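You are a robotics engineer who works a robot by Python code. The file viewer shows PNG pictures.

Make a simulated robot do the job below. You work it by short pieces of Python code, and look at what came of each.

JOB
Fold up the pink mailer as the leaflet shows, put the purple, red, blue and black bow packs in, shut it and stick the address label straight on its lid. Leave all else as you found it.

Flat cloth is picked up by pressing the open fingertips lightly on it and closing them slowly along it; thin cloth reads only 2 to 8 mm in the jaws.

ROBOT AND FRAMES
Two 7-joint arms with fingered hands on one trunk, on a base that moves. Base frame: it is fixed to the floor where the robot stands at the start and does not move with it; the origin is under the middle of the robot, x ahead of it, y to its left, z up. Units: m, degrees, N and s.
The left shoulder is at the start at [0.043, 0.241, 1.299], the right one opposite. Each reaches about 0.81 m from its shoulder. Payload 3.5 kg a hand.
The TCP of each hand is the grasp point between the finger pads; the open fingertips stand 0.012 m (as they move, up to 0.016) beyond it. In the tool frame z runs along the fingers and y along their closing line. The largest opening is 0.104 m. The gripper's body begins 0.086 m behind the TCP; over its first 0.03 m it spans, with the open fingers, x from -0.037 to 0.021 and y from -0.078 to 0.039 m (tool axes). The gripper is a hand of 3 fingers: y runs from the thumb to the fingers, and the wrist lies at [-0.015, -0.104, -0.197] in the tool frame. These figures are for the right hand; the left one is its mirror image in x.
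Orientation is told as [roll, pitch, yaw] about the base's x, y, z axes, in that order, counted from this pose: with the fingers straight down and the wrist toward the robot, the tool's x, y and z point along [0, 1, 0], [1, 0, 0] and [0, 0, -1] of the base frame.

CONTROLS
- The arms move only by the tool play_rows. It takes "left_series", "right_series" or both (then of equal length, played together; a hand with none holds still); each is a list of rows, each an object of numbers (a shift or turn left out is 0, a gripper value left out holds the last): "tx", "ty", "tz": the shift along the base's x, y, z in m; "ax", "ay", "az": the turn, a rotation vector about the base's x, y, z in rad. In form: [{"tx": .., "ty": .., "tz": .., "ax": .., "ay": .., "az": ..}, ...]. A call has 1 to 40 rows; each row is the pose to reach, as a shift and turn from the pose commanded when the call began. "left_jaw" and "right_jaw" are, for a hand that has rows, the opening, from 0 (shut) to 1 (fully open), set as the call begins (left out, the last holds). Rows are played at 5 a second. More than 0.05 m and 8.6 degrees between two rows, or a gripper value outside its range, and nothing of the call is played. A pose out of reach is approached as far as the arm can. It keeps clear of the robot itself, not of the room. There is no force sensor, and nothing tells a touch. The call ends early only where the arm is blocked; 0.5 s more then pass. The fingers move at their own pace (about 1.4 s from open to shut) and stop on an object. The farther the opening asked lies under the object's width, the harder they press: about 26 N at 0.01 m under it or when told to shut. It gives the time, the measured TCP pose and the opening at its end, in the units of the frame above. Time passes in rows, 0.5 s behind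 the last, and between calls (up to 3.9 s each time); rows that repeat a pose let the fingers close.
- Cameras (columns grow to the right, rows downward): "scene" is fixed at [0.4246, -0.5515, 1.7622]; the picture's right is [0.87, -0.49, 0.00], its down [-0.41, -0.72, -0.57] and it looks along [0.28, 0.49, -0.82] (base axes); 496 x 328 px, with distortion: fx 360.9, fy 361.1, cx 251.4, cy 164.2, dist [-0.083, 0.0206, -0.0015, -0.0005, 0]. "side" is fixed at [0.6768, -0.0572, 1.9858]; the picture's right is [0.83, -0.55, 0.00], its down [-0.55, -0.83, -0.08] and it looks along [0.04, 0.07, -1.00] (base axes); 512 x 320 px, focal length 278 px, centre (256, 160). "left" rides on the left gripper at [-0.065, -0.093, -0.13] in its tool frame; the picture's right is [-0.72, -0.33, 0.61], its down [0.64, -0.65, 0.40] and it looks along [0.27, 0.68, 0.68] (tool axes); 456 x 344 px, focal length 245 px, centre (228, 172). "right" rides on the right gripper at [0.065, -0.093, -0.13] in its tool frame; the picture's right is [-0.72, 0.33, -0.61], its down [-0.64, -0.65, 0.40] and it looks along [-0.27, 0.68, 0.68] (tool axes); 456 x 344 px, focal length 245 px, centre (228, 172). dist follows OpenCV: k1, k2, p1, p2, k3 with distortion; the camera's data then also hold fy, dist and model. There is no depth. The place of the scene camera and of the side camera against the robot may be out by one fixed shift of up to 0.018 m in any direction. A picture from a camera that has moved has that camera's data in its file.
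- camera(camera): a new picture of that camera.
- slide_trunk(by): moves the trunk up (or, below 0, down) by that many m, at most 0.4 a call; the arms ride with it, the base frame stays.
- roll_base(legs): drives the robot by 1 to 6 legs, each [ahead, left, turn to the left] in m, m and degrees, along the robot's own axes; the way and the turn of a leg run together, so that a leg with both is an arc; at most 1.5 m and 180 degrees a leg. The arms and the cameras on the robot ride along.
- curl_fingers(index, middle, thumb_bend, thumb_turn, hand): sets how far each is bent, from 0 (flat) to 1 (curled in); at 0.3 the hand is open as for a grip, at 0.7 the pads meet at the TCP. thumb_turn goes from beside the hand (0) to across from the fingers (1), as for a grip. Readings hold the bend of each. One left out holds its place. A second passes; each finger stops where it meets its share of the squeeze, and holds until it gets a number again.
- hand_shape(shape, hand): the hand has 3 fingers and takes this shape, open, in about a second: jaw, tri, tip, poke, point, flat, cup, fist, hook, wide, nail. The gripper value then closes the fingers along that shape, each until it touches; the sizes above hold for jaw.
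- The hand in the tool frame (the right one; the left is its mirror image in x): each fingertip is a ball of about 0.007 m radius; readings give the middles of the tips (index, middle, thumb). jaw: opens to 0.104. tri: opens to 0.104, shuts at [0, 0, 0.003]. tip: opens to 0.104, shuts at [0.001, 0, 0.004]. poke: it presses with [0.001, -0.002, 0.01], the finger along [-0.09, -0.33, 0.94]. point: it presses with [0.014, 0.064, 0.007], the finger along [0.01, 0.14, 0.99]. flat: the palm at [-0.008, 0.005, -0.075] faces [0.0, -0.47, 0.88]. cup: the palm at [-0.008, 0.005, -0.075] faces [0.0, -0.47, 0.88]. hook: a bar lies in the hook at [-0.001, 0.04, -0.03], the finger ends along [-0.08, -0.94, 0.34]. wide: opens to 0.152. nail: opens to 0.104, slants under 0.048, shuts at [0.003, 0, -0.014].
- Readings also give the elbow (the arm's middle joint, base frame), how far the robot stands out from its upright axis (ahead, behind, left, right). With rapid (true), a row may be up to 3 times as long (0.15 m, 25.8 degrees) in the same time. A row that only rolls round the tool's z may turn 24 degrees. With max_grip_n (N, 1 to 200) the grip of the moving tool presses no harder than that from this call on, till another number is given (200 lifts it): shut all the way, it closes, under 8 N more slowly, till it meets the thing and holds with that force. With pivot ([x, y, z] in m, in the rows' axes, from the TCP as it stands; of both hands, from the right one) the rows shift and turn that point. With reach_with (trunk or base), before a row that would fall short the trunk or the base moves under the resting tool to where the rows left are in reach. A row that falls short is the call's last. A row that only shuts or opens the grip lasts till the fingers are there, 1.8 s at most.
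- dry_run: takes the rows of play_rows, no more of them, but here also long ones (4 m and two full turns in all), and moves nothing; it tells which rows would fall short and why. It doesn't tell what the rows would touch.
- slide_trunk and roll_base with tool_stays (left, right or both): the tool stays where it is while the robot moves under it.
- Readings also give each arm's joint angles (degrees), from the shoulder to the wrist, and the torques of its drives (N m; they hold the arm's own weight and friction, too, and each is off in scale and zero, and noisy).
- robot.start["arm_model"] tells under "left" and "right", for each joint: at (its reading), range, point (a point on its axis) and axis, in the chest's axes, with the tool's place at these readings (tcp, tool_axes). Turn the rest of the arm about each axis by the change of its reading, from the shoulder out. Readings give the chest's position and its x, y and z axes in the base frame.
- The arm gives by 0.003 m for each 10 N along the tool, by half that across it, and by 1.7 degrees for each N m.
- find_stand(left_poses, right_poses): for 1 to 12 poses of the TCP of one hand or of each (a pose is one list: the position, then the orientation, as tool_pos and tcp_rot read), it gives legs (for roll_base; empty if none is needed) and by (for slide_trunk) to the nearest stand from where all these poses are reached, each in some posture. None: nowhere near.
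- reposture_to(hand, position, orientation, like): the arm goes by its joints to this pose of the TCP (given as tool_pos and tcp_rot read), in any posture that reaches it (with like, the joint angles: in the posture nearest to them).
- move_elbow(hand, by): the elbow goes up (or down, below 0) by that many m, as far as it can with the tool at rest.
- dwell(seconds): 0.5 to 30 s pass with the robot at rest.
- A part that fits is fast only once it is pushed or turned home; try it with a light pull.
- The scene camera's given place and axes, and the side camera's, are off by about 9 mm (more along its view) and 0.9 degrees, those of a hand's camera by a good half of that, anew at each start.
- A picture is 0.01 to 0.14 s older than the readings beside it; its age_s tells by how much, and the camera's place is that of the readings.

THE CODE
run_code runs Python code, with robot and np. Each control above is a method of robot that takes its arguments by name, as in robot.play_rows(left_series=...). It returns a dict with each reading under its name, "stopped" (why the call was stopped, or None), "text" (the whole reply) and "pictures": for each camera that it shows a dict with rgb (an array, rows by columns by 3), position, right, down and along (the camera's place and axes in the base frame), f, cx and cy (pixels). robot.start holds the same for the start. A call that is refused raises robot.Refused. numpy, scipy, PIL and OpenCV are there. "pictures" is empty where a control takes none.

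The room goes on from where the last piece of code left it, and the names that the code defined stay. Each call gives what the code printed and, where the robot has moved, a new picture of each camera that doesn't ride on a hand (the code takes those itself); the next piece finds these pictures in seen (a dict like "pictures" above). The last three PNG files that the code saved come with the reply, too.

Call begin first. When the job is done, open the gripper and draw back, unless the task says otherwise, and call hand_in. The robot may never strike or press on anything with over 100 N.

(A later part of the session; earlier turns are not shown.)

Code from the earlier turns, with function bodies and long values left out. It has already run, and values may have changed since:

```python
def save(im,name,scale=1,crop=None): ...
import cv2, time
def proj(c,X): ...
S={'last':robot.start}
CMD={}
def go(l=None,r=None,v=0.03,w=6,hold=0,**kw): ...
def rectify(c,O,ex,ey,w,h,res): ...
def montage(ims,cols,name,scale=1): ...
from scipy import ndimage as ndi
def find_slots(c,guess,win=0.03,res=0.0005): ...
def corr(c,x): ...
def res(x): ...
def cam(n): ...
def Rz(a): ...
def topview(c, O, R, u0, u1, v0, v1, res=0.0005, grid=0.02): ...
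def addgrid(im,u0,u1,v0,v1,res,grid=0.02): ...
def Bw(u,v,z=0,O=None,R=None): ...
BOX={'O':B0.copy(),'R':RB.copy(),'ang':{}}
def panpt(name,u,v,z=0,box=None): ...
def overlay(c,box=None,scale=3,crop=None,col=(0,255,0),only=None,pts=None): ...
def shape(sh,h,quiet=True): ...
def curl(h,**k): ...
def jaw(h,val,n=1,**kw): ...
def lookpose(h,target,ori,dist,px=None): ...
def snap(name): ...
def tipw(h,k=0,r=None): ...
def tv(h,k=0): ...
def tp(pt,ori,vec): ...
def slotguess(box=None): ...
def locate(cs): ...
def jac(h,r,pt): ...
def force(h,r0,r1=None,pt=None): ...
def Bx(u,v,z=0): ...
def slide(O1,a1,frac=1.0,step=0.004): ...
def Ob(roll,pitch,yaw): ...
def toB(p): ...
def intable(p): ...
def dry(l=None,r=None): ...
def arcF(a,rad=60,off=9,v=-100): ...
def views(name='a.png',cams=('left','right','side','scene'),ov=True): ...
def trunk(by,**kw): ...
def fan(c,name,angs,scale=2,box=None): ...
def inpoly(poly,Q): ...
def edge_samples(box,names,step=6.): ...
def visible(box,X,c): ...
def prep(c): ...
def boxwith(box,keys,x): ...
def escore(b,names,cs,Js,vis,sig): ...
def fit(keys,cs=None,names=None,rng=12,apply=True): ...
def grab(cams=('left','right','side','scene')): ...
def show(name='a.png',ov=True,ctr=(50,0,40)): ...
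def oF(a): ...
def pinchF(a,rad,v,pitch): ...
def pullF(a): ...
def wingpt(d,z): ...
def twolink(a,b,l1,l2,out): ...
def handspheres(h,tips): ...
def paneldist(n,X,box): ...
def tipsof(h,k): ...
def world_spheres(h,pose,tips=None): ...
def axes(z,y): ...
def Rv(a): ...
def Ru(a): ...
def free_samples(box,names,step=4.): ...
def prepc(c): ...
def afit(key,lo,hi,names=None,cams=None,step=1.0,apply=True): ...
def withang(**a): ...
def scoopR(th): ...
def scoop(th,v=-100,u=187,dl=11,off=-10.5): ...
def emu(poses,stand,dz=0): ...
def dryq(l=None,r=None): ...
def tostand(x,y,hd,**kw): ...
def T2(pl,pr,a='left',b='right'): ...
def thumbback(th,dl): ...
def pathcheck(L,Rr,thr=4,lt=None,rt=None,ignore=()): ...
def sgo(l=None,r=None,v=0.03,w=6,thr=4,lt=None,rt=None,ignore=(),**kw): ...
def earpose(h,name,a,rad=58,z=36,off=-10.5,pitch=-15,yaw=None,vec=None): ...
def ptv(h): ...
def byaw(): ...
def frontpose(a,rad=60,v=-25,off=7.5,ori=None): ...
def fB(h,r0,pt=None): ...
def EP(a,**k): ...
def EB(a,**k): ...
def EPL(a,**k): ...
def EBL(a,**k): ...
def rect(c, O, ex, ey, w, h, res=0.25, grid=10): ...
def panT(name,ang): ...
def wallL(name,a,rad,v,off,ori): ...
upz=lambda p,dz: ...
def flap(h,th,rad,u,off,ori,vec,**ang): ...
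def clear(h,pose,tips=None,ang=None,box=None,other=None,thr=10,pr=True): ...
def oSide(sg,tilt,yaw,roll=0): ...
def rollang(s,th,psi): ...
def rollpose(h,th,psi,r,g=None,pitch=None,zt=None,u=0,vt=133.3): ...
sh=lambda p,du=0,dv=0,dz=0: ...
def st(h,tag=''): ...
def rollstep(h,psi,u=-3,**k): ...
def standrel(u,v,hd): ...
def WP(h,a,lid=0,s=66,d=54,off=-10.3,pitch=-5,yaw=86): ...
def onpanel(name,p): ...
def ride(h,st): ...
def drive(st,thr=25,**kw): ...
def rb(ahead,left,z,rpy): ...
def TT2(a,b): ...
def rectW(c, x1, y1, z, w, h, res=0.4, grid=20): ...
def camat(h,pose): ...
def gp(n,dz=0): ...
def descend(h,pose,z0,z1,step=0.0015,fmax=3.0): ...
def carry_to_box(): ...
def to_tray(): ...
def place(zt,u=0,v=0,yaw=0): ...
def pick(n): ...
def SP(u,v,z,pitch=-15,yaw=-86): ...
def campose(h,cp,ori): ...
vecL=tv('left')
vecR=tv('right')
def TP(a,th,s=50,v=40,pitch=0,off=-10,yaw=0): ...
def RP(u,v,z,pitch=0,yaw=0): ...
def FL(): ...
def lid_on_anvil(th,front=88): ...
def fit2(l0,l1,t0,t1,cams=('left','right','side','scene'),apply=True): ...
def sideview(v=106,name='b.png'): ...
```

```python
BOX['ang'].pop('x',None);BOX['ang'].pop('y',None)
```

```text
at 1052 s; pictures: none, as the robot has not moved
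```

```python
BOX['ang'].update(lid=87,tuck=32)
fit(['u','yaw','v','u','yaw'],rng=6);fit2(82,90,20,44);fit(['u','yaw','v','lid','tuck'],rng=4);show(ctr=(-30,0,40))
print(onpanel('tuck',tipw('right')))
```

```text
fit [0.7282 0.1616 0.8042] 6.1 {'front': 89.0, 'back': 91.0, 'feR': 93.0, 'beR': 92.0, 'feL': 90.0, 'beL': 90.0, 'sideL': 90.0, 'stripL': 90.0, 'inL': 90.0, 'sideR': 90.0, 'stripR': 90.0, 'inR': 90.0, 'wingR': 89.0, 'lid': 87.0, 'wingL': 91.0, 'tuck': 32.0}
fit2 [(97.0, np.float64(84.0), np.float64(40.0)), (96.9, np.float64(83.0), np.float64(42.0)), (94.9, np.float64(84.0), np.float64(38.0)), (93.9, np.float64(83.0), np.float64(44.0))]
fit [0.7293 0.1609 0.8042] 5.4 {'front': 89.0, 'back': 91.0, 'feR': 93.0, 'beR': 92.0, 'feL': 90.0, 'beL': 90.0, 'sideL': 90.0, 'stripL': 90.0, 'inL': 90.0, 'sideR': 90.0, 'stripR': 90.0, 'inR': 90.0, 'wingR': 89.0, 'lid': 84.2, 'wingL': 91.0, 'tuck': 36.0}
[364.8807  42.1583  -5.4665]
at 1052 s; pictures: a.png
```

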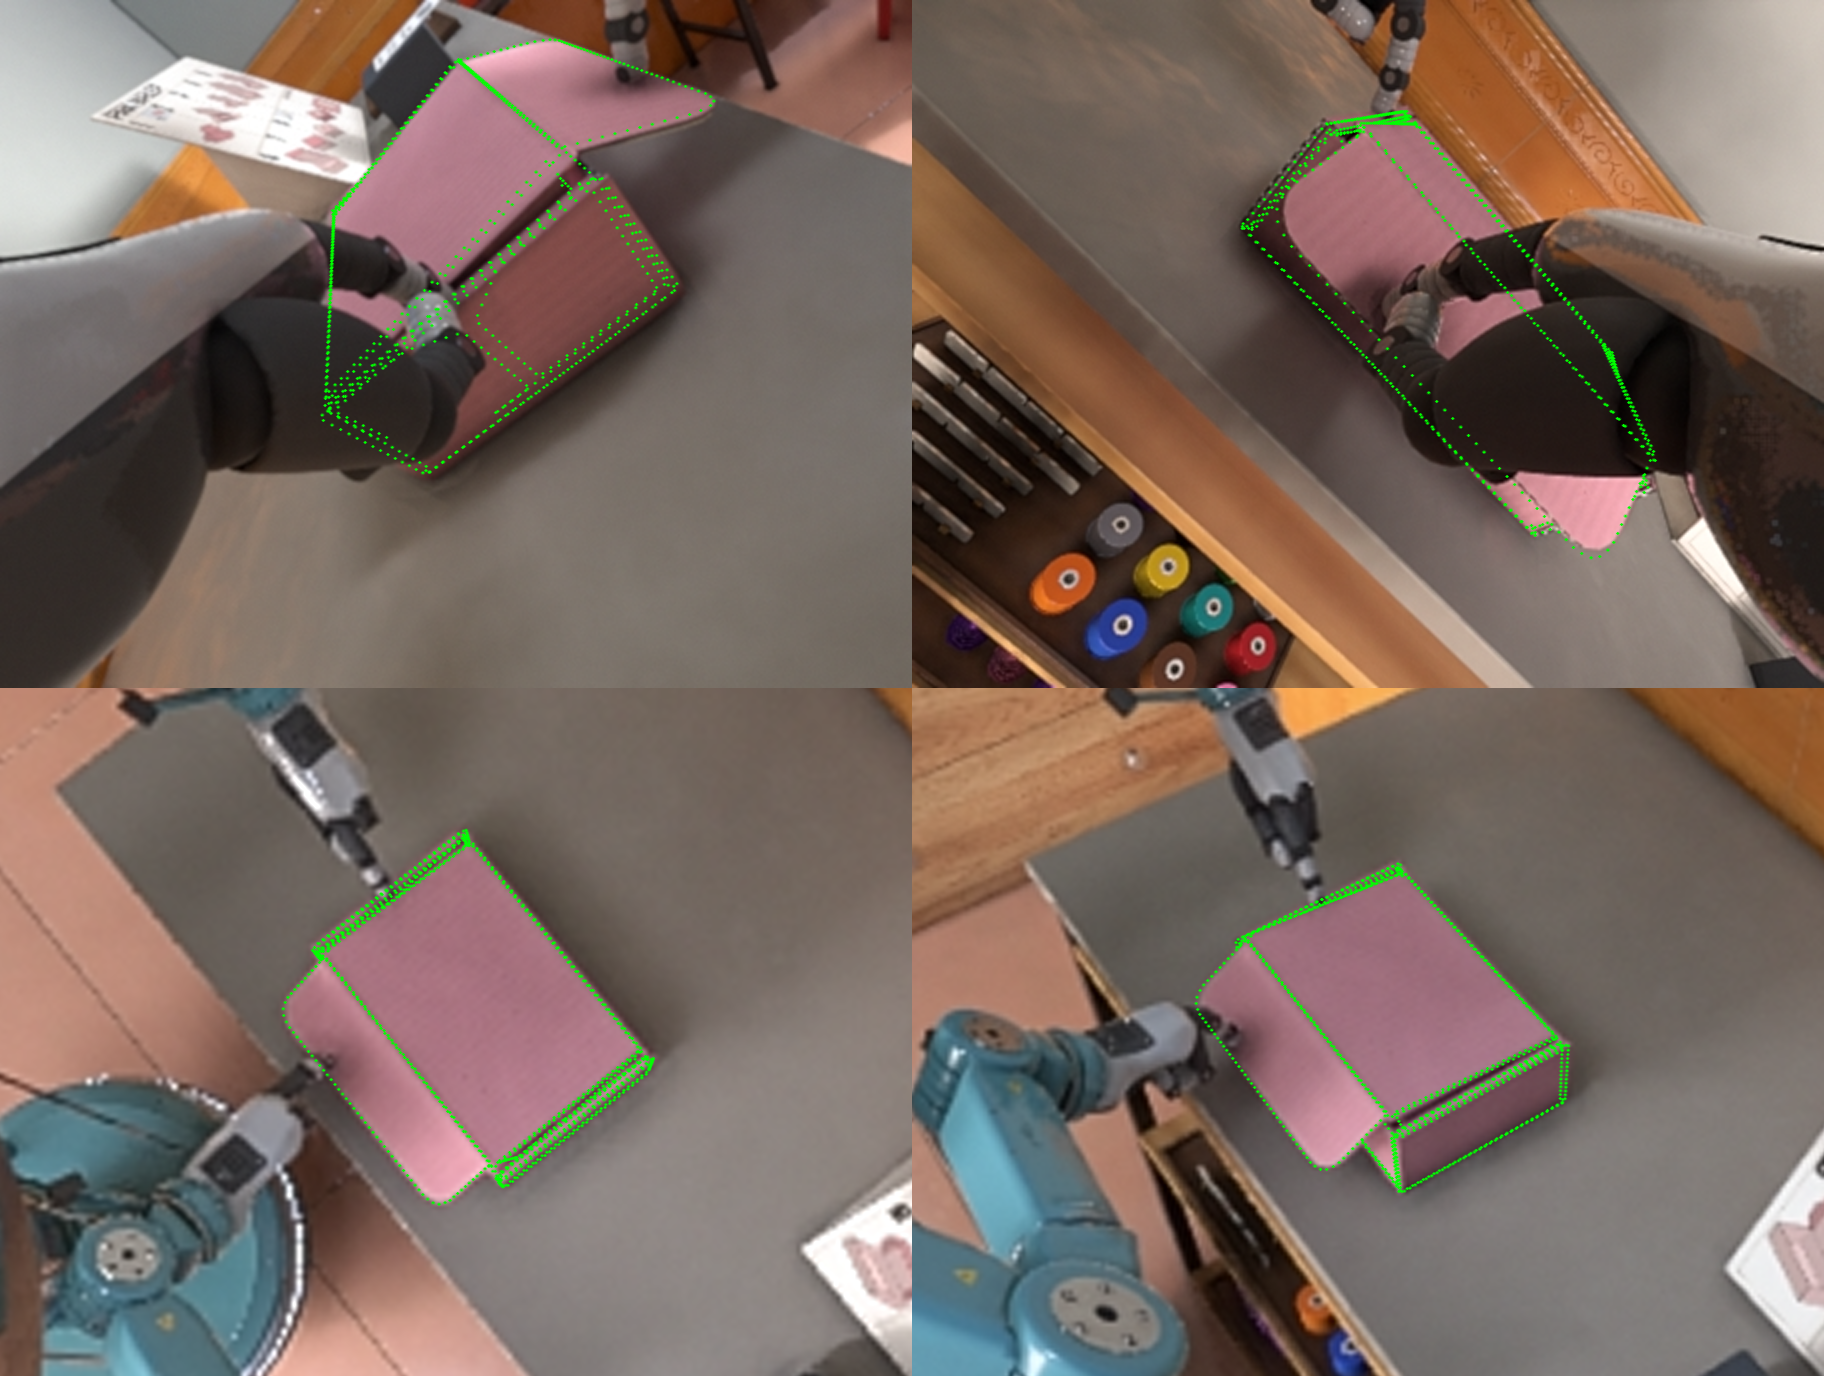

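```python
BOX['R']=Rz(np.radians(5.7))
def BP(u,v,z,roll=-4,pit=-15,yaw=-99): return tp(Bx(u,v,z),Ob(roll,pit,yaw),vecL)
p0=CMD['left']
path=[(p0[0]+[0,0,0.012],p0[1]),(p0[0]+[0,0.002,0.03],p0[1]),SP(40,140,110,-12,-90),BP(105,120,105),BP(104,45,62),BP(94,45,58)]
print(dryq(l=path+[BP(84,45,58)]))
for p in path[2:]: clear('left',p,thr=12)
```

```text
left hand would fall short: row 5, 6 (row 5: the arm is stretched; short by 0.061 m and 0.0 degrees; another posture of the arm reaches the last pose;
   l 
   l 
   l 
   l idxT/back:7.2 idx2/back:9.2 thbT/back:10.7 idx2/lid:10.9 thbT/lid:11.5
at 1052 s; pictures: scene, side
```

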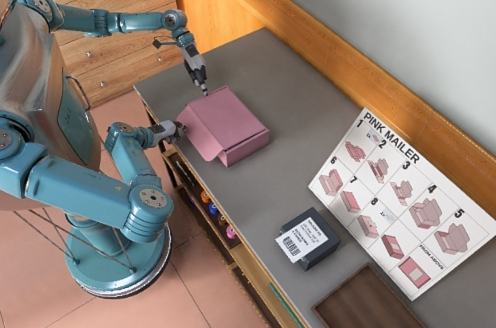

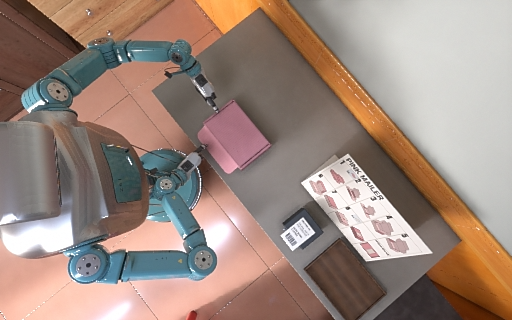

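```python
for roll,pit,yaw in ((0,-15,-97),(0,0,-95),(0,10,-90),(-10,10,-70),(-15,15,-55),(-10,25,-45),(-20,0,-70),(-25,0,-60),(0,30,-30),(-10,20,-60)):
    p=BP(87,45,58,roll,pit,yaw)
    print(roll,pit,yaw,dryq(l=[sh(p,0,60,60),sh(p,25,0,5),p])[:90],end='');clear('left',p,ang=dict(lid=60,tuck=100),thr=10)
```

```text
0 -15 -97 left hand would fall short: row 2 (row 2: the arm is stretched; short by 0.006 m and 0.0 d   l idxT/back:0.2 thbT/back:0.9 thbT/lid:1.1 idx2/back:1.3 thb1/back:1.7 idx2/lid:2.8 thb1/lid:2.8
0 0 -95 OK   l idxT/back:0.2 idx2/back:0.9 idx2/lid:1.9 thb1/lid:4.8 thb1/back:5.2 thbT/lid:5.7 thbT/back:6.3
0 10 -90 OK   l idxT/back:0.1 idx2/back:0.5 idx2/lid:1.4 idxT/lid:8.1 thbT/lid:8.9 thb1/lid:9.9
-10 10 -70 OK   l idxT/back:0.1 idx2/back:1.2 idx2/lid:2.4 thb1/lid:4.4 thbT/lid:5.9 idxT/lid:8.0
-15 15 -55 OK   l idxT/back:0.1 idx2/back:1.5 idx2/lid:2.9 thb1/lid:4.1 thbT/lid:5.6 idxT/lid:7.9
-10 25 -45 OK   l idxT/back:0.1 idx2/back:1.7 idx2/lid:3.1 idxT/lid:7.9 thb1/lid:9.2
-20 0 -70 OK   l thb1/lid:-2.7 thbT/lid:-1.2 idxT/back:0.1 thb1/back:2.0 idx2/back:2.1 thbT/back:3.5 idx2/lid:3.8
-25 0 -60 OK   l thb1/lid:-6.5 thbT/lid:-5.0 idxT/back:0.1 idx2/back:1.8 idx2/lid:3.5 thbT/back:3.8 thb1/wingL:3.9
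0 30 -30 OK   l idxT/back:0.1 idx2/back:1.4 idx2/lid:2.7 idxT/lid:8.0 thb1/lid:9.4
-10 20 -60 OK   l idxT/back:0.1 idx2/back:1.5 idx2/lid:2.9 idxT/lid:7.9 thb1/lid:9.1
at 1052 s; pictures: scene, side
```

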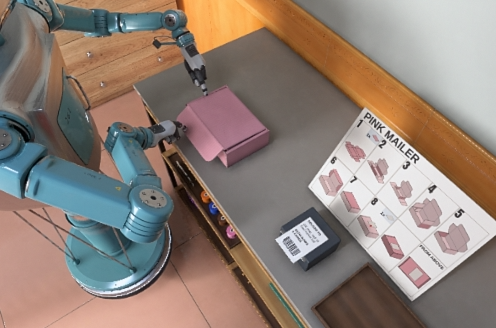

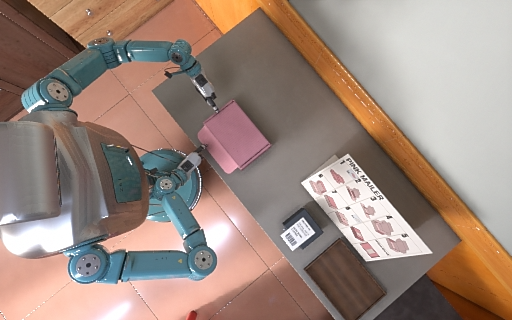

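```python
def BP(u,v,z,roll=-6,pit=8,yaw=-90): return tp(Bx(u,v,z),Ob(roll,pit,yaw),vecL)
p0=CMD['left']
go(l=[(p0[0]+[0,0,0.012],p0[1]),(p0[0]+[0,0.002,0.03],p0[1])],v=0.006,quiet=True)
st('right')
sgo(l=[SP(40,130,112,-4,-88),BP(102,100,108),BP(102,45,75),BP(96,45,58)],v=0.02,thr=5,hold=1)
st('right');rL0=S['last'];FL()
grab();fit(['u','yaw','v','lid','tuck'],rng=4);show(ctr=(0,0,40))
```

```text
[ 2.3  0.5 -2.2] [-183.1   19.9   46.4] [-124.6   43.1   59.6] [-161.    41.    79.4] [0.28, 1.0, 0.98, 0.87] 0.0001 None
 [ 2.3  0.4 -2.3] [-183.2   19.7   46.1] [-124.1   42.5   59. ] [-161.    40.8   79.1] [0.29, 1.0, 0.98, 0.87] 0.0001 None
   L [0. 0. 0.] [96.6 46.6 58. ] chest 1.2114
fit [0.7335 0.1676 0.8042] 8.1 {'front': 89.0, 'back': 91.0, 'feR': 93.0, 'beR': 92.0, 'feL': 90.0, 'beL': 90.0, 'sideL': 90.0, 'stripL': 90.0, 'inL': 90.0, 'sideR': 90.0, 'stripR': 90.0, 'inR': 90.0, 'wingR': 89.0, 'lid': 84.2, 'wingL': 91.0, 'tuck': 34.0}
at 1057 s; pictures: scene, side, a.png
```

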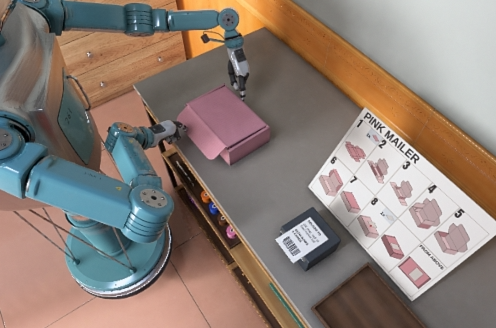

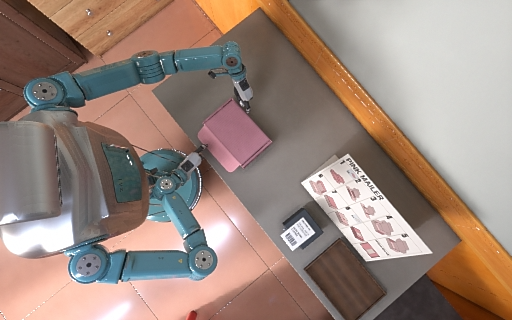

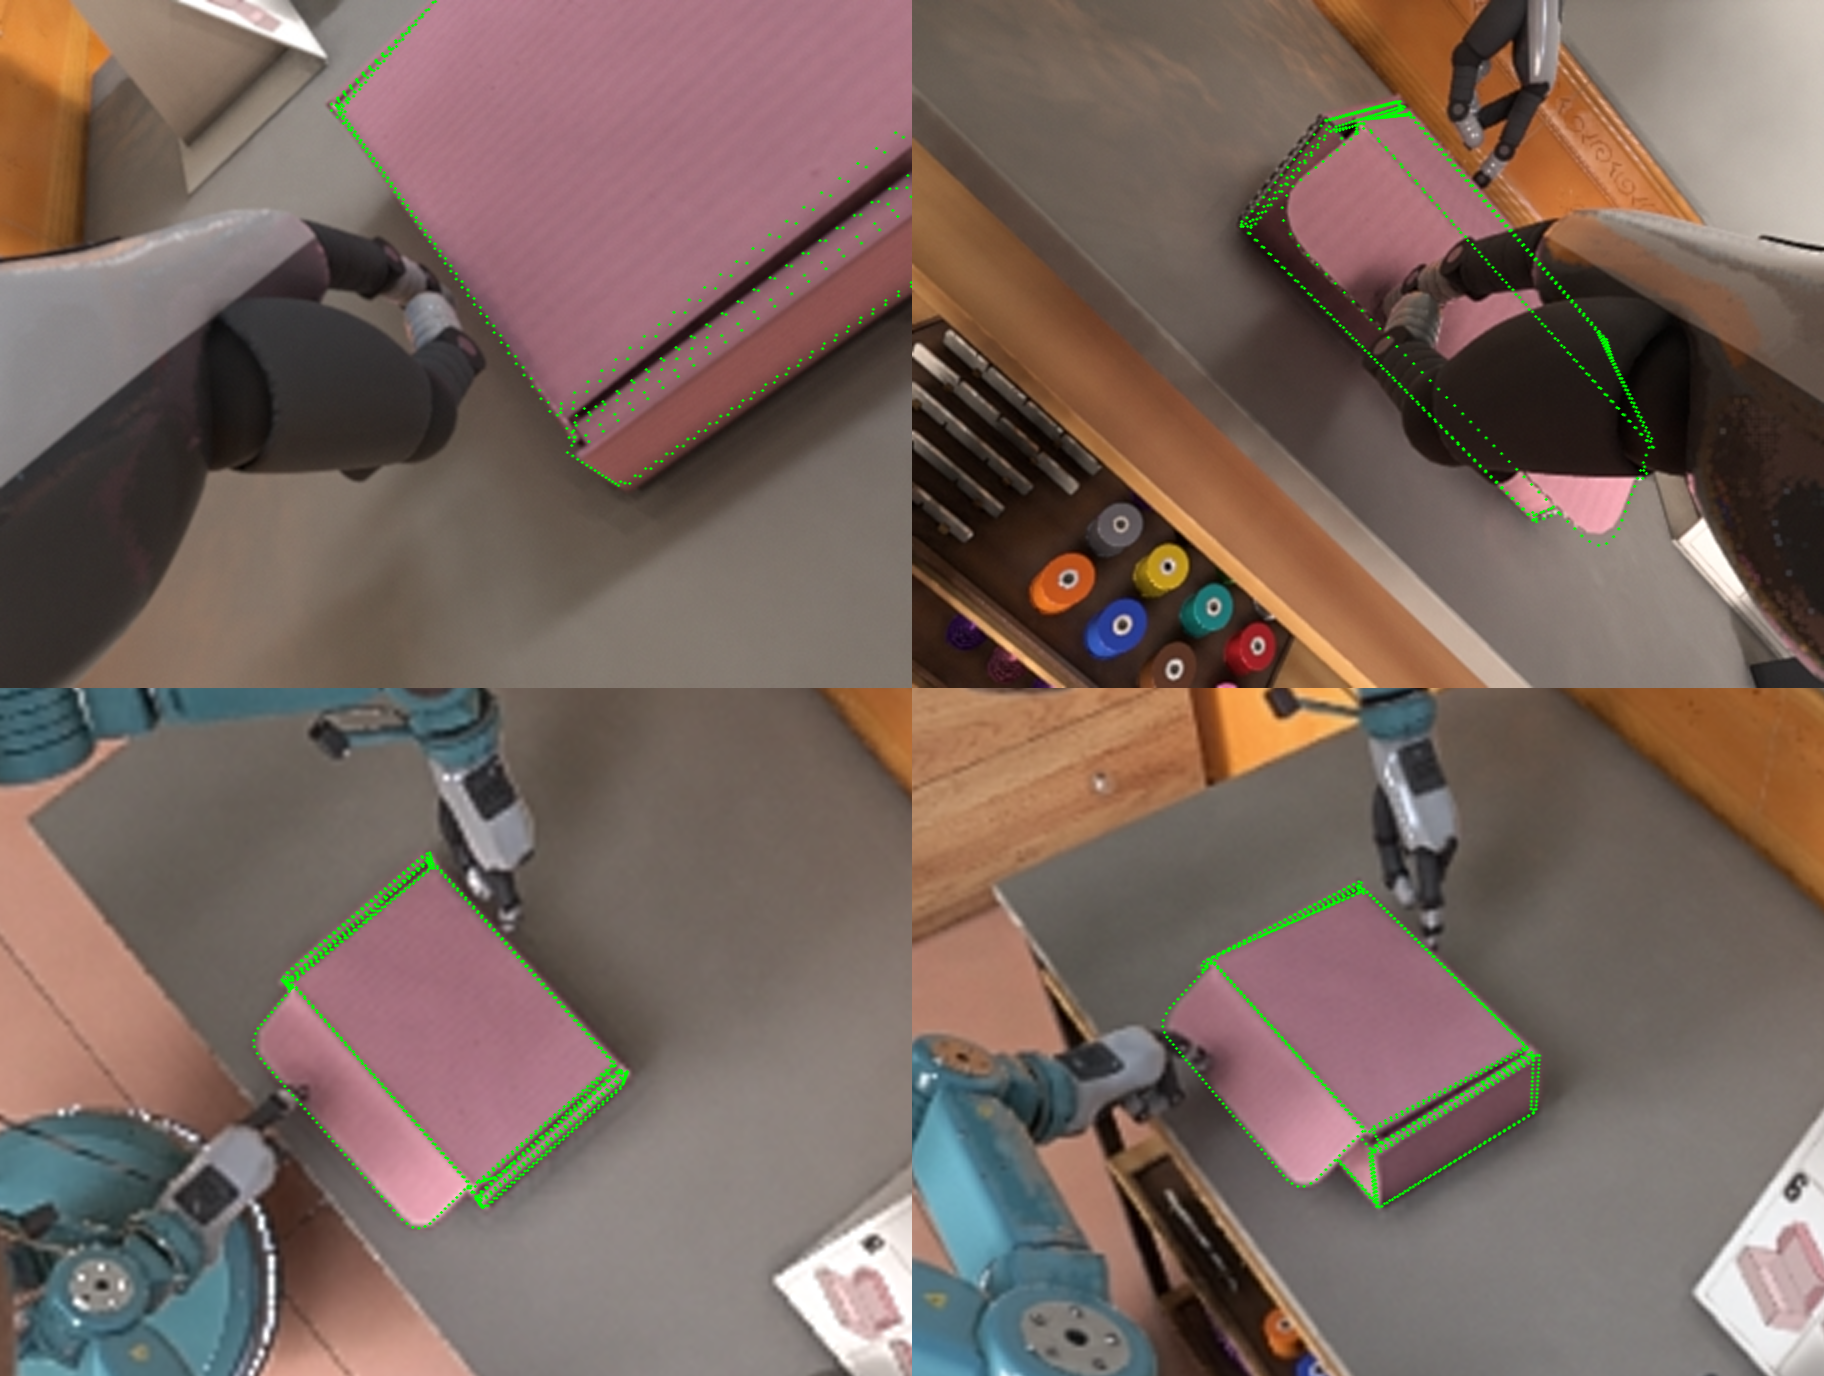

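```python
fit(['yaw','u','v','lid','tuck'],rng=4)
print(onpanel('tuck',tipw('right')),toB(tipw('right')),toB(tipw('left')))
go(l=[BP(90,42,58),BP(84,42,58)],v=0.004,quiet=True,hold=1);FL()
r_ref=S['last']
grab();fit(['u','yaw','v','lid','tuck'],rng=3);print(onpanel('tuck',tipw('right')),toB(tipw('right')),toB(tipw('left')));show(ctr=(0,0,40))
```

```text
fit [0.7335 0.1674 0.8042] 8.1 {'front': 89.0, 'back': 91.0, 'feR': 93.0, 'beR': 92.0, 'feL': 90.0, 'beL': 90.0, 'sideL': 90.0, 'stripL': 90.0, 'inL': 90.0, 'sideR': 90.0, 'stripR': 90.0, 'inR': 90.0, 'wingR': 89.0, 'lid': 84.2, 'wingL': 91.0, 'tuck': 34.0}
[363.4997  41.8193  -4.1046] [-127.3101   41.8193   58.9897] [93.3965 36.6661 58.0267]
   L [1.1 1.2 1.3] [85.5 44.7 57.7] chest 1.2114
fit [0.7334 0.1684 0.8042] 8.3 {'front': 89.0, 'back': 91.0, 'feR': 93.0, 'beR': 92.0, 'feL': 90.0, 'beL': 90.0, 'sideL': 90.0, 'stripL': 90.0, 'inL': 90.0, 'sideR': 90.0, 'stripR': 90.0, 'inR': 90.0, 'wingR': 89.0, 'lid': 85.0, 'wingL': 91.0, 'tuck': 32.0}
[362.2911  41.782   -5.4222] [-127.557    41.782    59.8067] [85.6641 43.3681 57.697 ]
at 1058 s; pictures: scene, side, a.png
```

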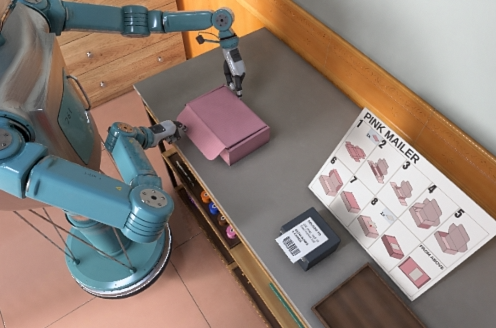

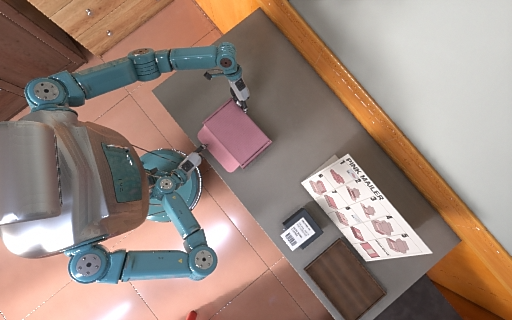

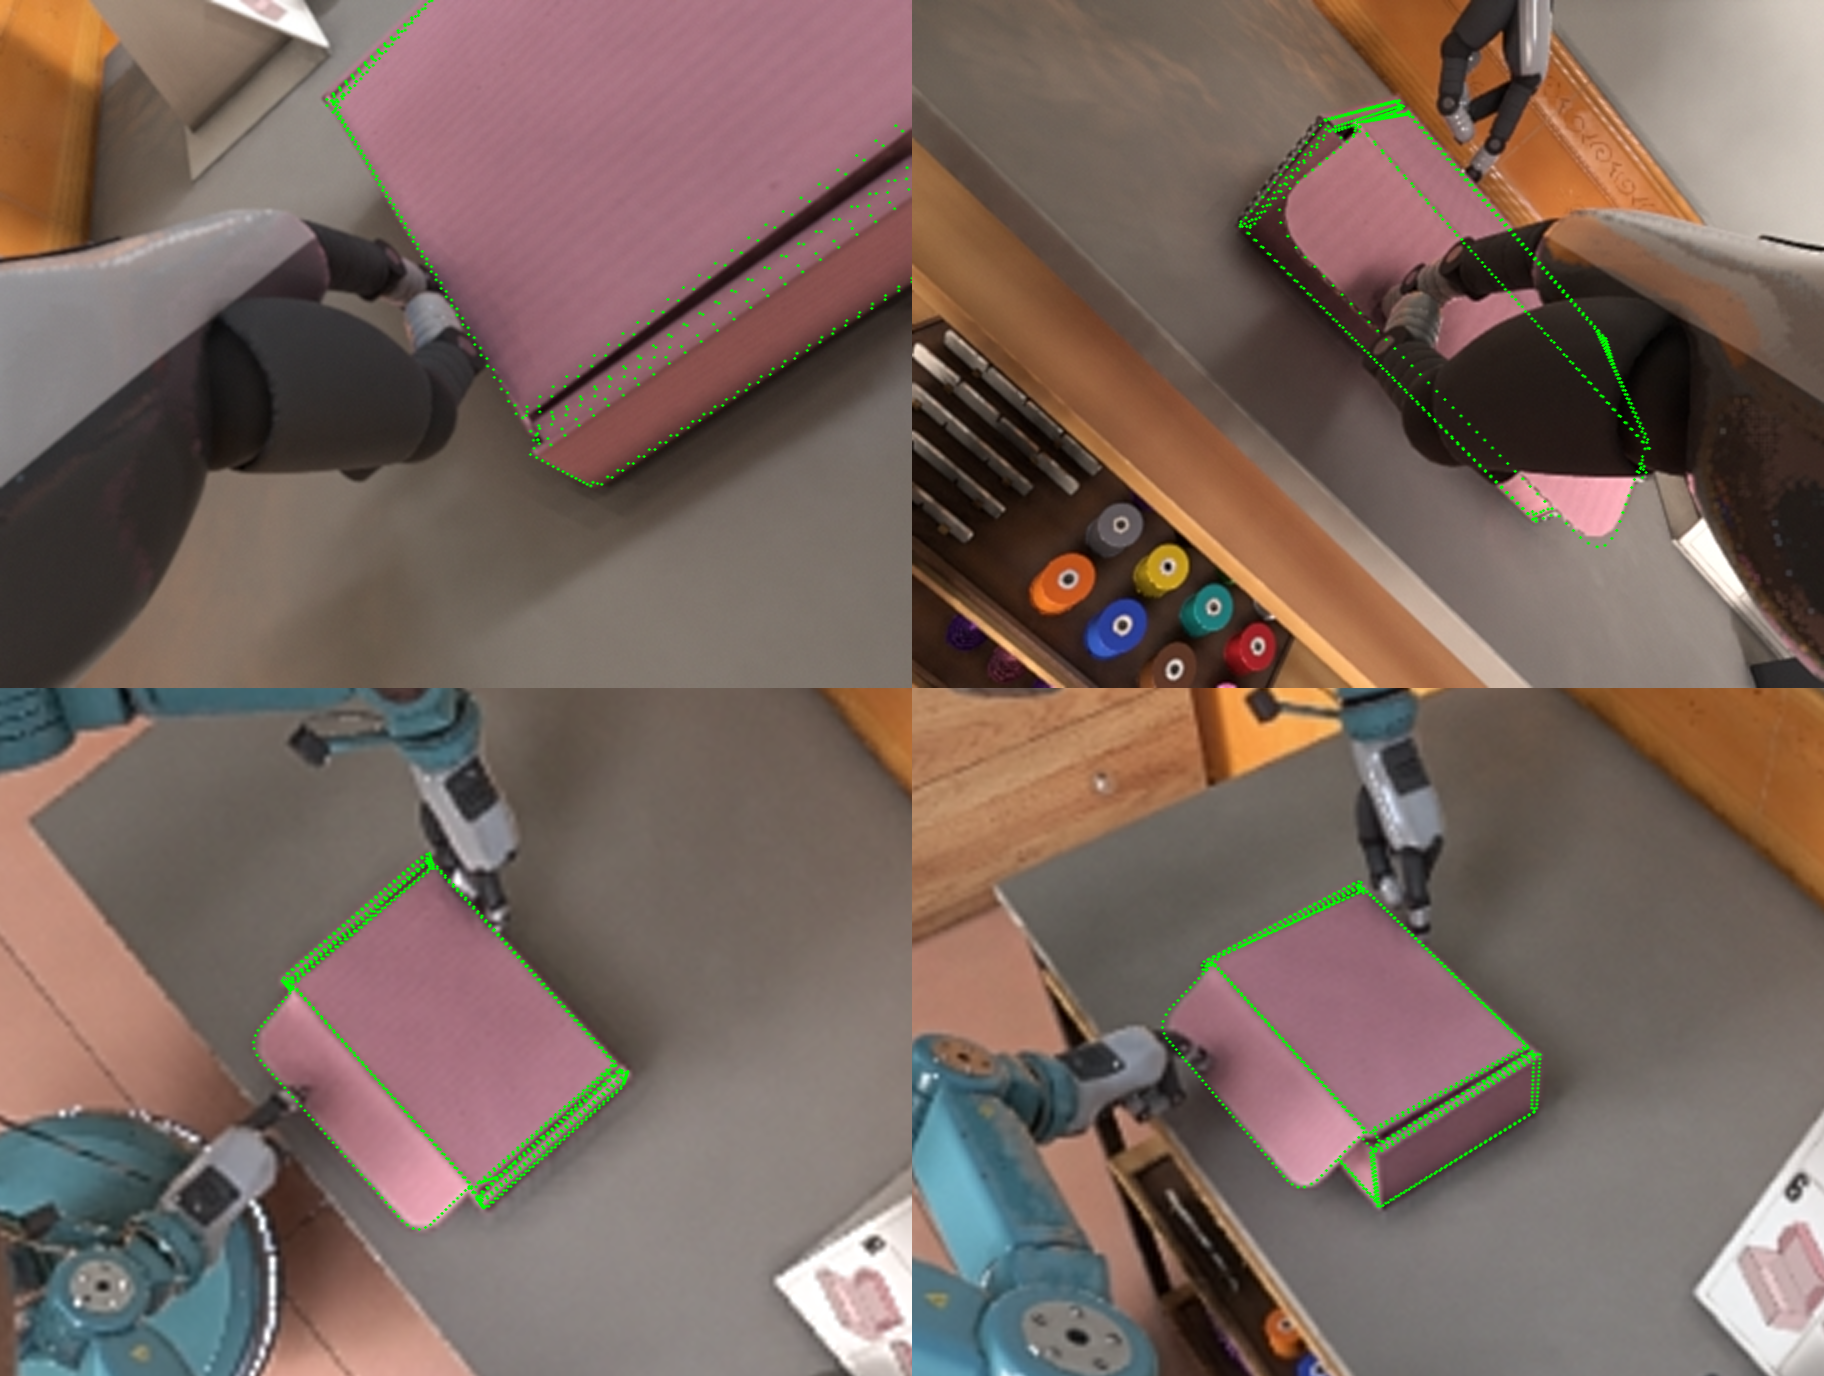

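```python
def step(lst,v=42,off=-1,fmax=14):
    for a,th,s,p in lst:
        go(r=[TP(a,th,s=s,v=v,pitch=p,yaw=8,off=off)],v=0.004,quiet=True)
        fl=fB('left',rL0);print((a,th,s),'R',fB('right',r_ref),np.round(toB(tipw('right')),1),'cmd',np.round(toB(CMD['right'][0]+CMD['right'][1]@vecR),1),'L',fl,np.round(toB(tipw('left')),1))
        if fl[0]>fmax: print('force limit');break
step([(86,42,54,-13)],off=-4)
step([(85.5,52,54,-14),(85,60,54,-16),(83.5,67,53,-18),(82,73,52,-20),(80,78,52,-21)])
grab();BOX['ang'].update(lid=82,tuck=72,front=90);fit(['u','yaw','v'],rng=3,names=['sideL','sideR','base','back','front','stripL','stripR']);fit2(74,90,56,84);show(ctr=(0,0,40));print(onpanel('tuck',tipw('right')))
```

```text
(86, 42, 54) R [-1.  -0.6  0.8] [-120.9   42.3   48.2] cmd [-120.6   42.    47.6] L [1.3 0.2 0.2] [85.  42.9 56.7]
(85.5, 52, 54) R [-6.  -1.8  5.8] [-111.9   42.2   42.5] cmd [-112.4   42.    40.2] L [2.4 0.4 0.6] [86.2 41.3 57.2]
(85, 60, 54) R [-9.3 -1.3  7.4] [-107.7   43.8   41.5] cmd [-106.7   42.    37.3] L [4.8 0.5 1.1] [88.8 44.1 57.1]
(83.5, 67, 53) R [-10.1   1.3   6. ] [-107.1   44.    41.5] cmd [-101.4   42.    39.5] L [6.7 1.1 1.8] [88.7 43.1 58.3]
(82, 73, 52) R [-14.6   1.    3.2] [-103.    43.3   40.6] cmd [-96.8  42.   42.7] L [9.5 0.4 1.6] [89.7 42.6 59.8]
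(80, 78, 52) R [-18.2   0.2   3.4] [-98.8  44.2  47.3] cmd [-93.5  42.   47. ] L [11.2  1.3  1.8] [92.3 43.  60. ]
fit [0.74   0.1698 0.8042] 8.1 {'front': 90.0, 'back': 91.0, 'feR': 93.0, 'beR': 92.0, 'feL': 90.0, 'beL': 90.0, 'sideL': 90.0, 'stripL': 90.0, 'inL': 90.0, 'sideR': 90.0, 'stripR': 90.0, 'inR': 90.0, 'wingR': 89.0, 'lid': 82.0, 'wingL': 91.0, 'tuck': 72.0}
fit2 [(95.9, np.float64(88.0), np.float64(58.0)), (95.4, np.float64(88.0), np.float64(60.0)), (94.0, np.float64(88.0), np.float64(56.0)), (93.1, np.float64(88.0), np.float64(62.0))]
[345.039   43.4052 -10.7312]
at 1064 s; pictures: scene, side, a.png
```

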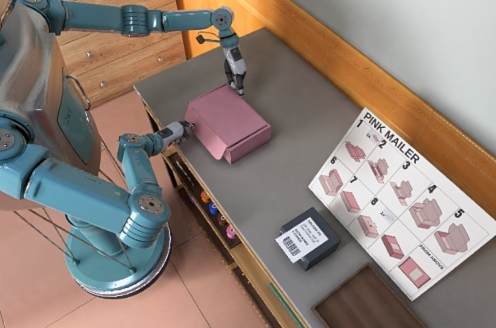

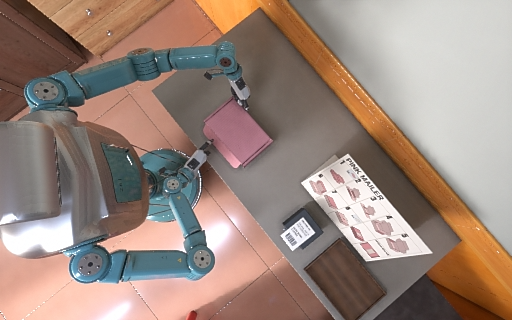

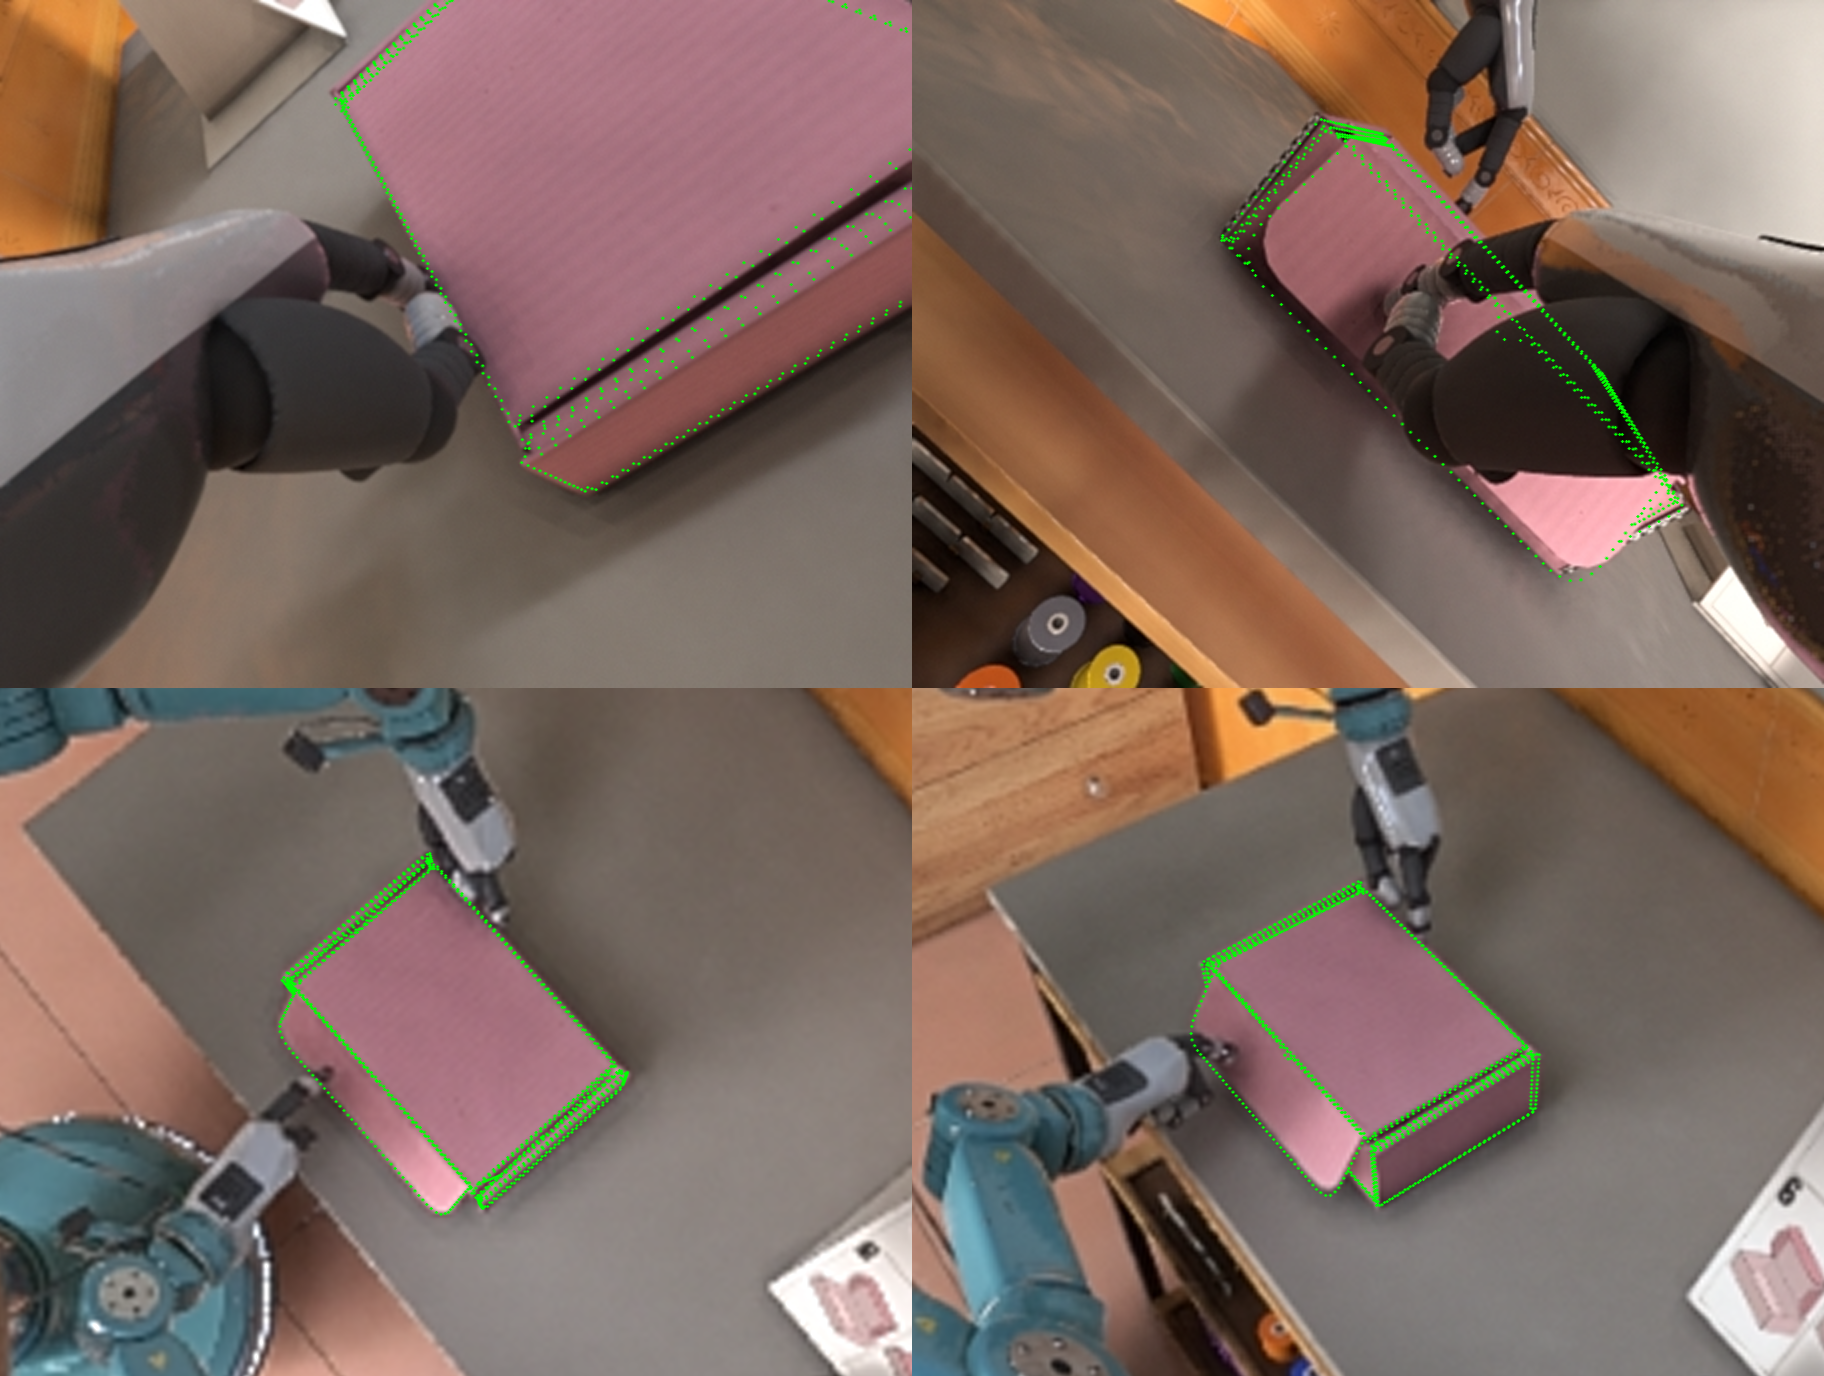

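```python
BOX['O']=np.array([0.7334,0.1684,0.8042]);BOX['R']=Rz(np.radians(8.2))
def rstep(lst,v=42,fmax=13,sp=0.004):
    for u,z,p in lst:
        go(r=[RP(u,v,z,p,8)],v=sp,w=3,quiet=True)
        fl=fB('left',rL0);print((round(u,1),round(z,1),p),'R',fB('right',r_ref),np.round(toB(tipw('right')),1),'L',fl,np.round(toB(tipw('left')),1))
        if fl[0]>fmax: print('force limit');break
rstep([(-101,46,-20),(-108,44,-18),(-114,37,-15),(-119,31,-12),(-122,26,-9),(-123,21,-6),(-123,17,-4)])
def look(l0,l1,t0,t1,cams=('right','side','scene')):
    grab();O=BOX['O'].copy();BOX['O']=Bx(toB(tipw('left'))[0]-85.5,0,0)
    fit2(l0,l1,t0,t1,cams);show(ctr=(0,0,40));print(onpanel('tuck',tipw('right')));BOX['O']=O
look(80,90,44,70)
```

```text
(-101, 46, -20) R [-8.7  1.8  1.4] [-96.3  44.5  52.7] L [9.9 1.3 2. ] [88.7 43.4 58.3]
(-108, 44, -18) R [-4.8  0.9  4.8] [-100.8   45.4   54.1] L [7.1 0.9 1.9] [86.7 44.3 60.2]
(-114, 37, -15) R [0.4 1.3 0.7] [-117.4   41.    34.1] L [2.3 0.3 1.2] [83.4 42.4 56.5]
(-119, 31, -12) R [-1.  -0.1  0.3] [-119.3   42.1   29.9] L [1.1 0.  0.7] [85.  44.1 57.9]
(-122, 26, -9) R [-2.3 -0.7  2.6] [-119.8   42.8   27.2] L [1.2 0.8 0.6] [85.4 43.6 57.6]
(-123, 21, -6) R [-0.4  1.  -1.1] [-122.9   41.8   20.9] L [1.4 0.8 0.7] [85.  43.4 56.4]
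(-123, 17, -4) R [-3.3 -0.9  1.4] [-123.2   41.2   16.5] L [1.4 0.6 0.5] [84.9 43.3 56.5]
fit2 [(72.7, np.float64(87.0), np.float64(54.0)), (72.3, np.float64(87.0), np.float64(52.0)), (70.4, np.float64(87.0), np.float64(56.0)), (68.8, np.float64(87.0), np.float64(50.0))]
[382.5835  41.2324  -0.0897]
at 1070 s; pictures: scene, side, a.png
```

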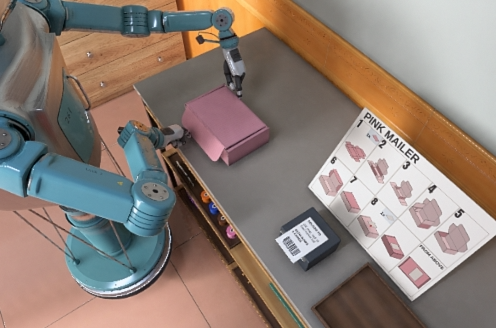

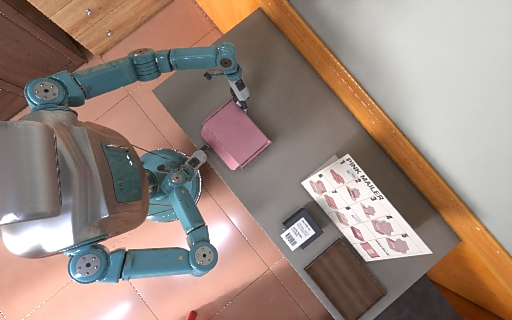

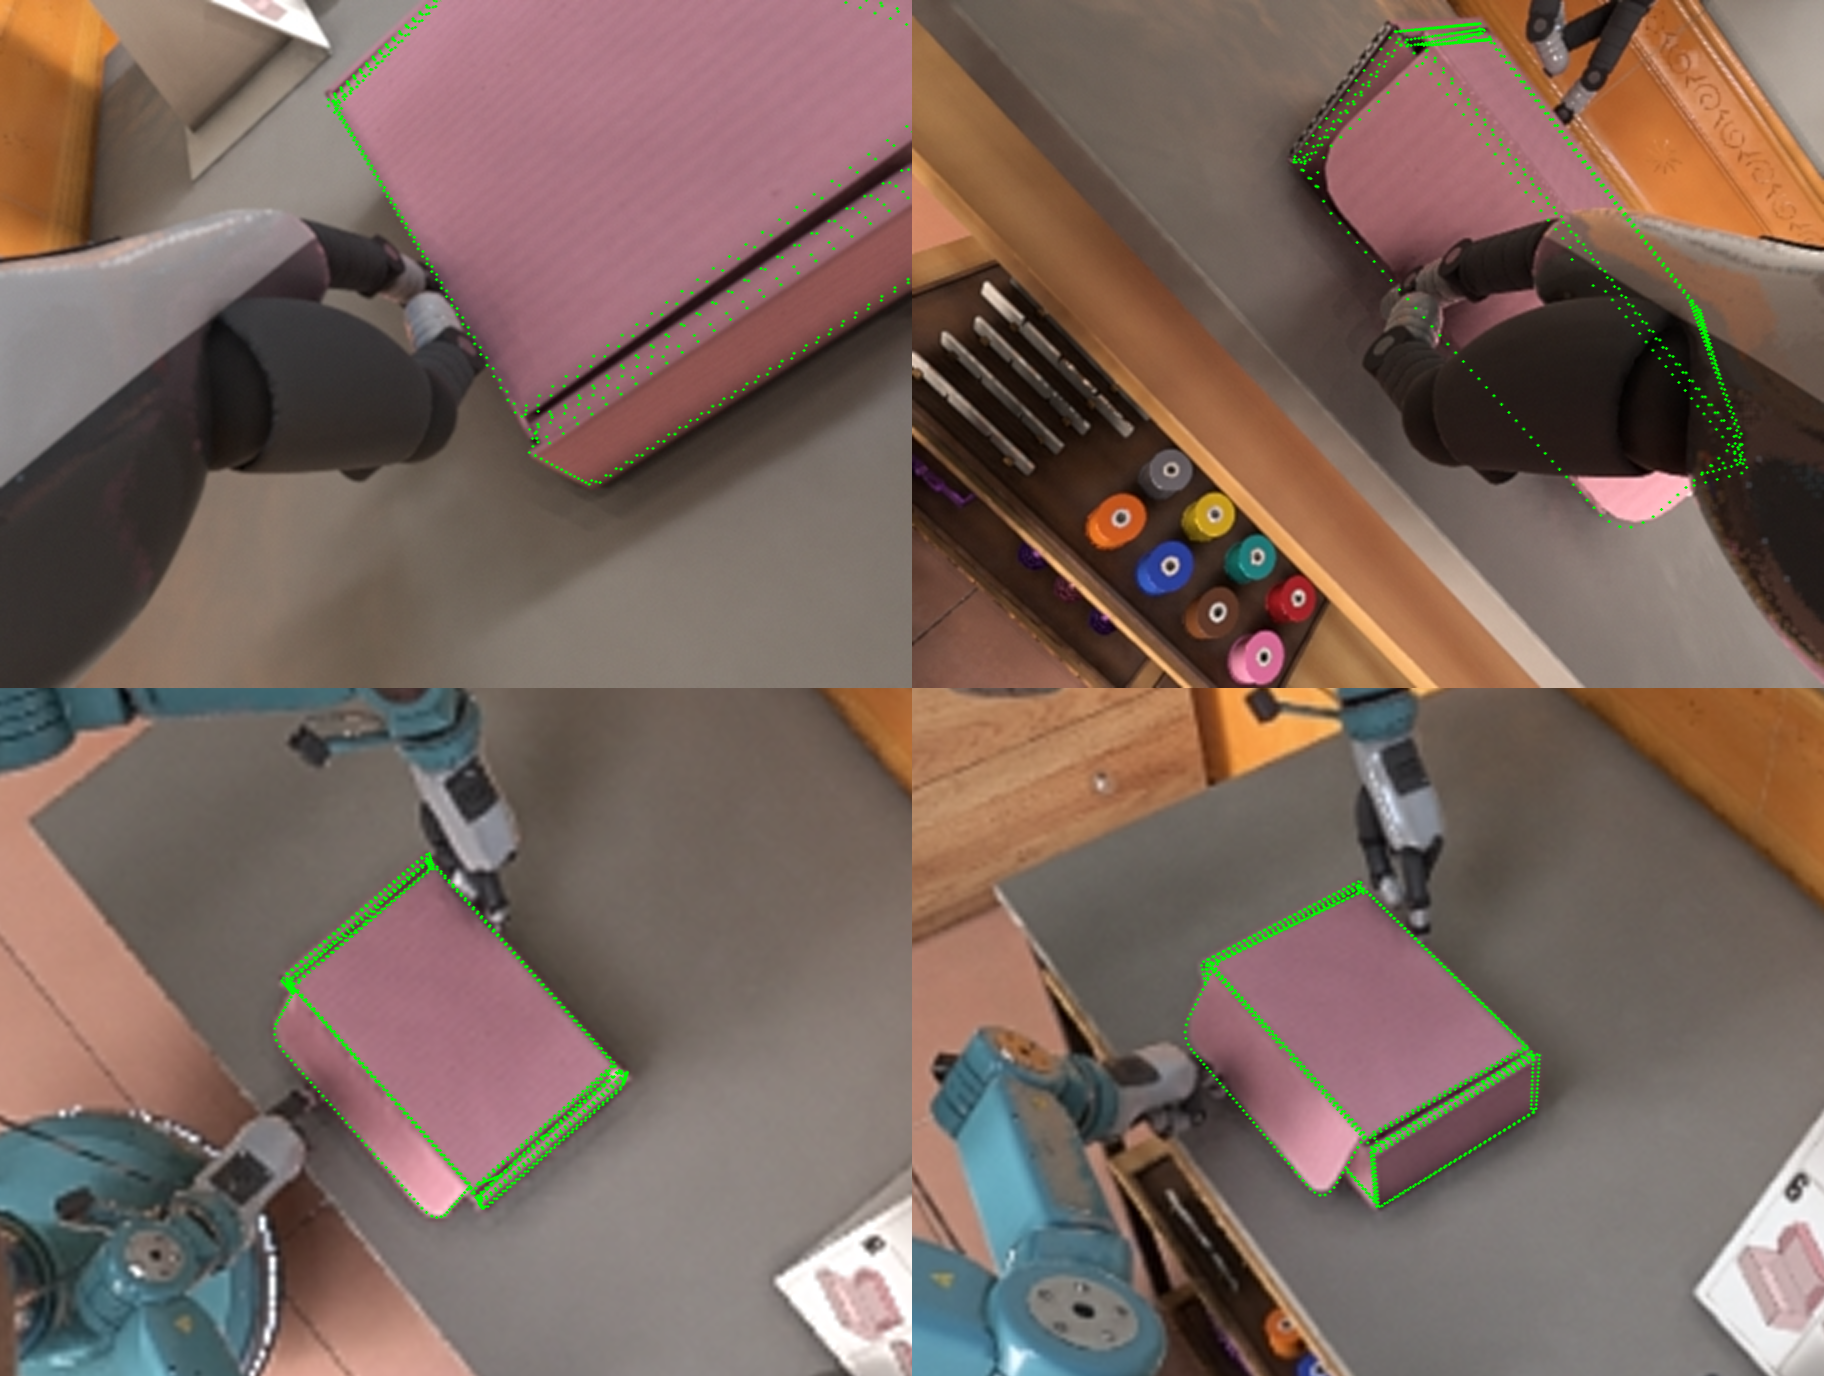

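```python
def EP(a,th,comp,dz=-10,p=-6):
    q=toB(panpt('tuck',377,42,-3,withang(lid=a,tuck=th)));return (q[0]-5+comp,q[2]+dz,p)
print(EP(87,54,0))
rstep([EP(86,60,1.5),EP(84,66,3),EP(81,72,4),EP(78,77,5)])
look(72,88,60,84)
```

```text
(np.float64(-126.45792326108757), np.float64(12.661043195822074), -6)
(np.float64(-119.9), np.float64(11.7), -6) R [-2.7  0.1  0.2] [-119.1   41.3   12.2] L [1.8 0.3 0.5] [85.  43.1 56.6]
(np.float64(-113.9), np.float64(14.5), -6) R [-2.5  0.1 -1. ] [-112.6   42.    13. ] L [ 2.9 -0.5 -0.2] [87.1 43.1 56.9]
(np.float64(-108.8), np.float64(20.8), -6) R [-5.1 -1.   0.4] [-107.6   43.9   20.1] L [2.8 0.5 0.6] [86.2 42.4 58.9]
(np.float64(-104.3), np.float64(27.7), -6) R [-2.3  0.5 -1.9] [-103.9   42.2   26.6] L [2.6 0.1 0. ] [87.8 44.4 58. ]
fit2 [(72.6, np.float64(87.0), np.float64(70.0)), (72.1, np.float64(87.0), np.float64(72.0)), (70.1, np.float64(87.0), np.float64(68.0)), (69.6, np.float64(88.0), np.float64(74.0))]
[364.5106  42.2156  -9.589 ]
at 1074 s; pictures: scene, side, a.png
```

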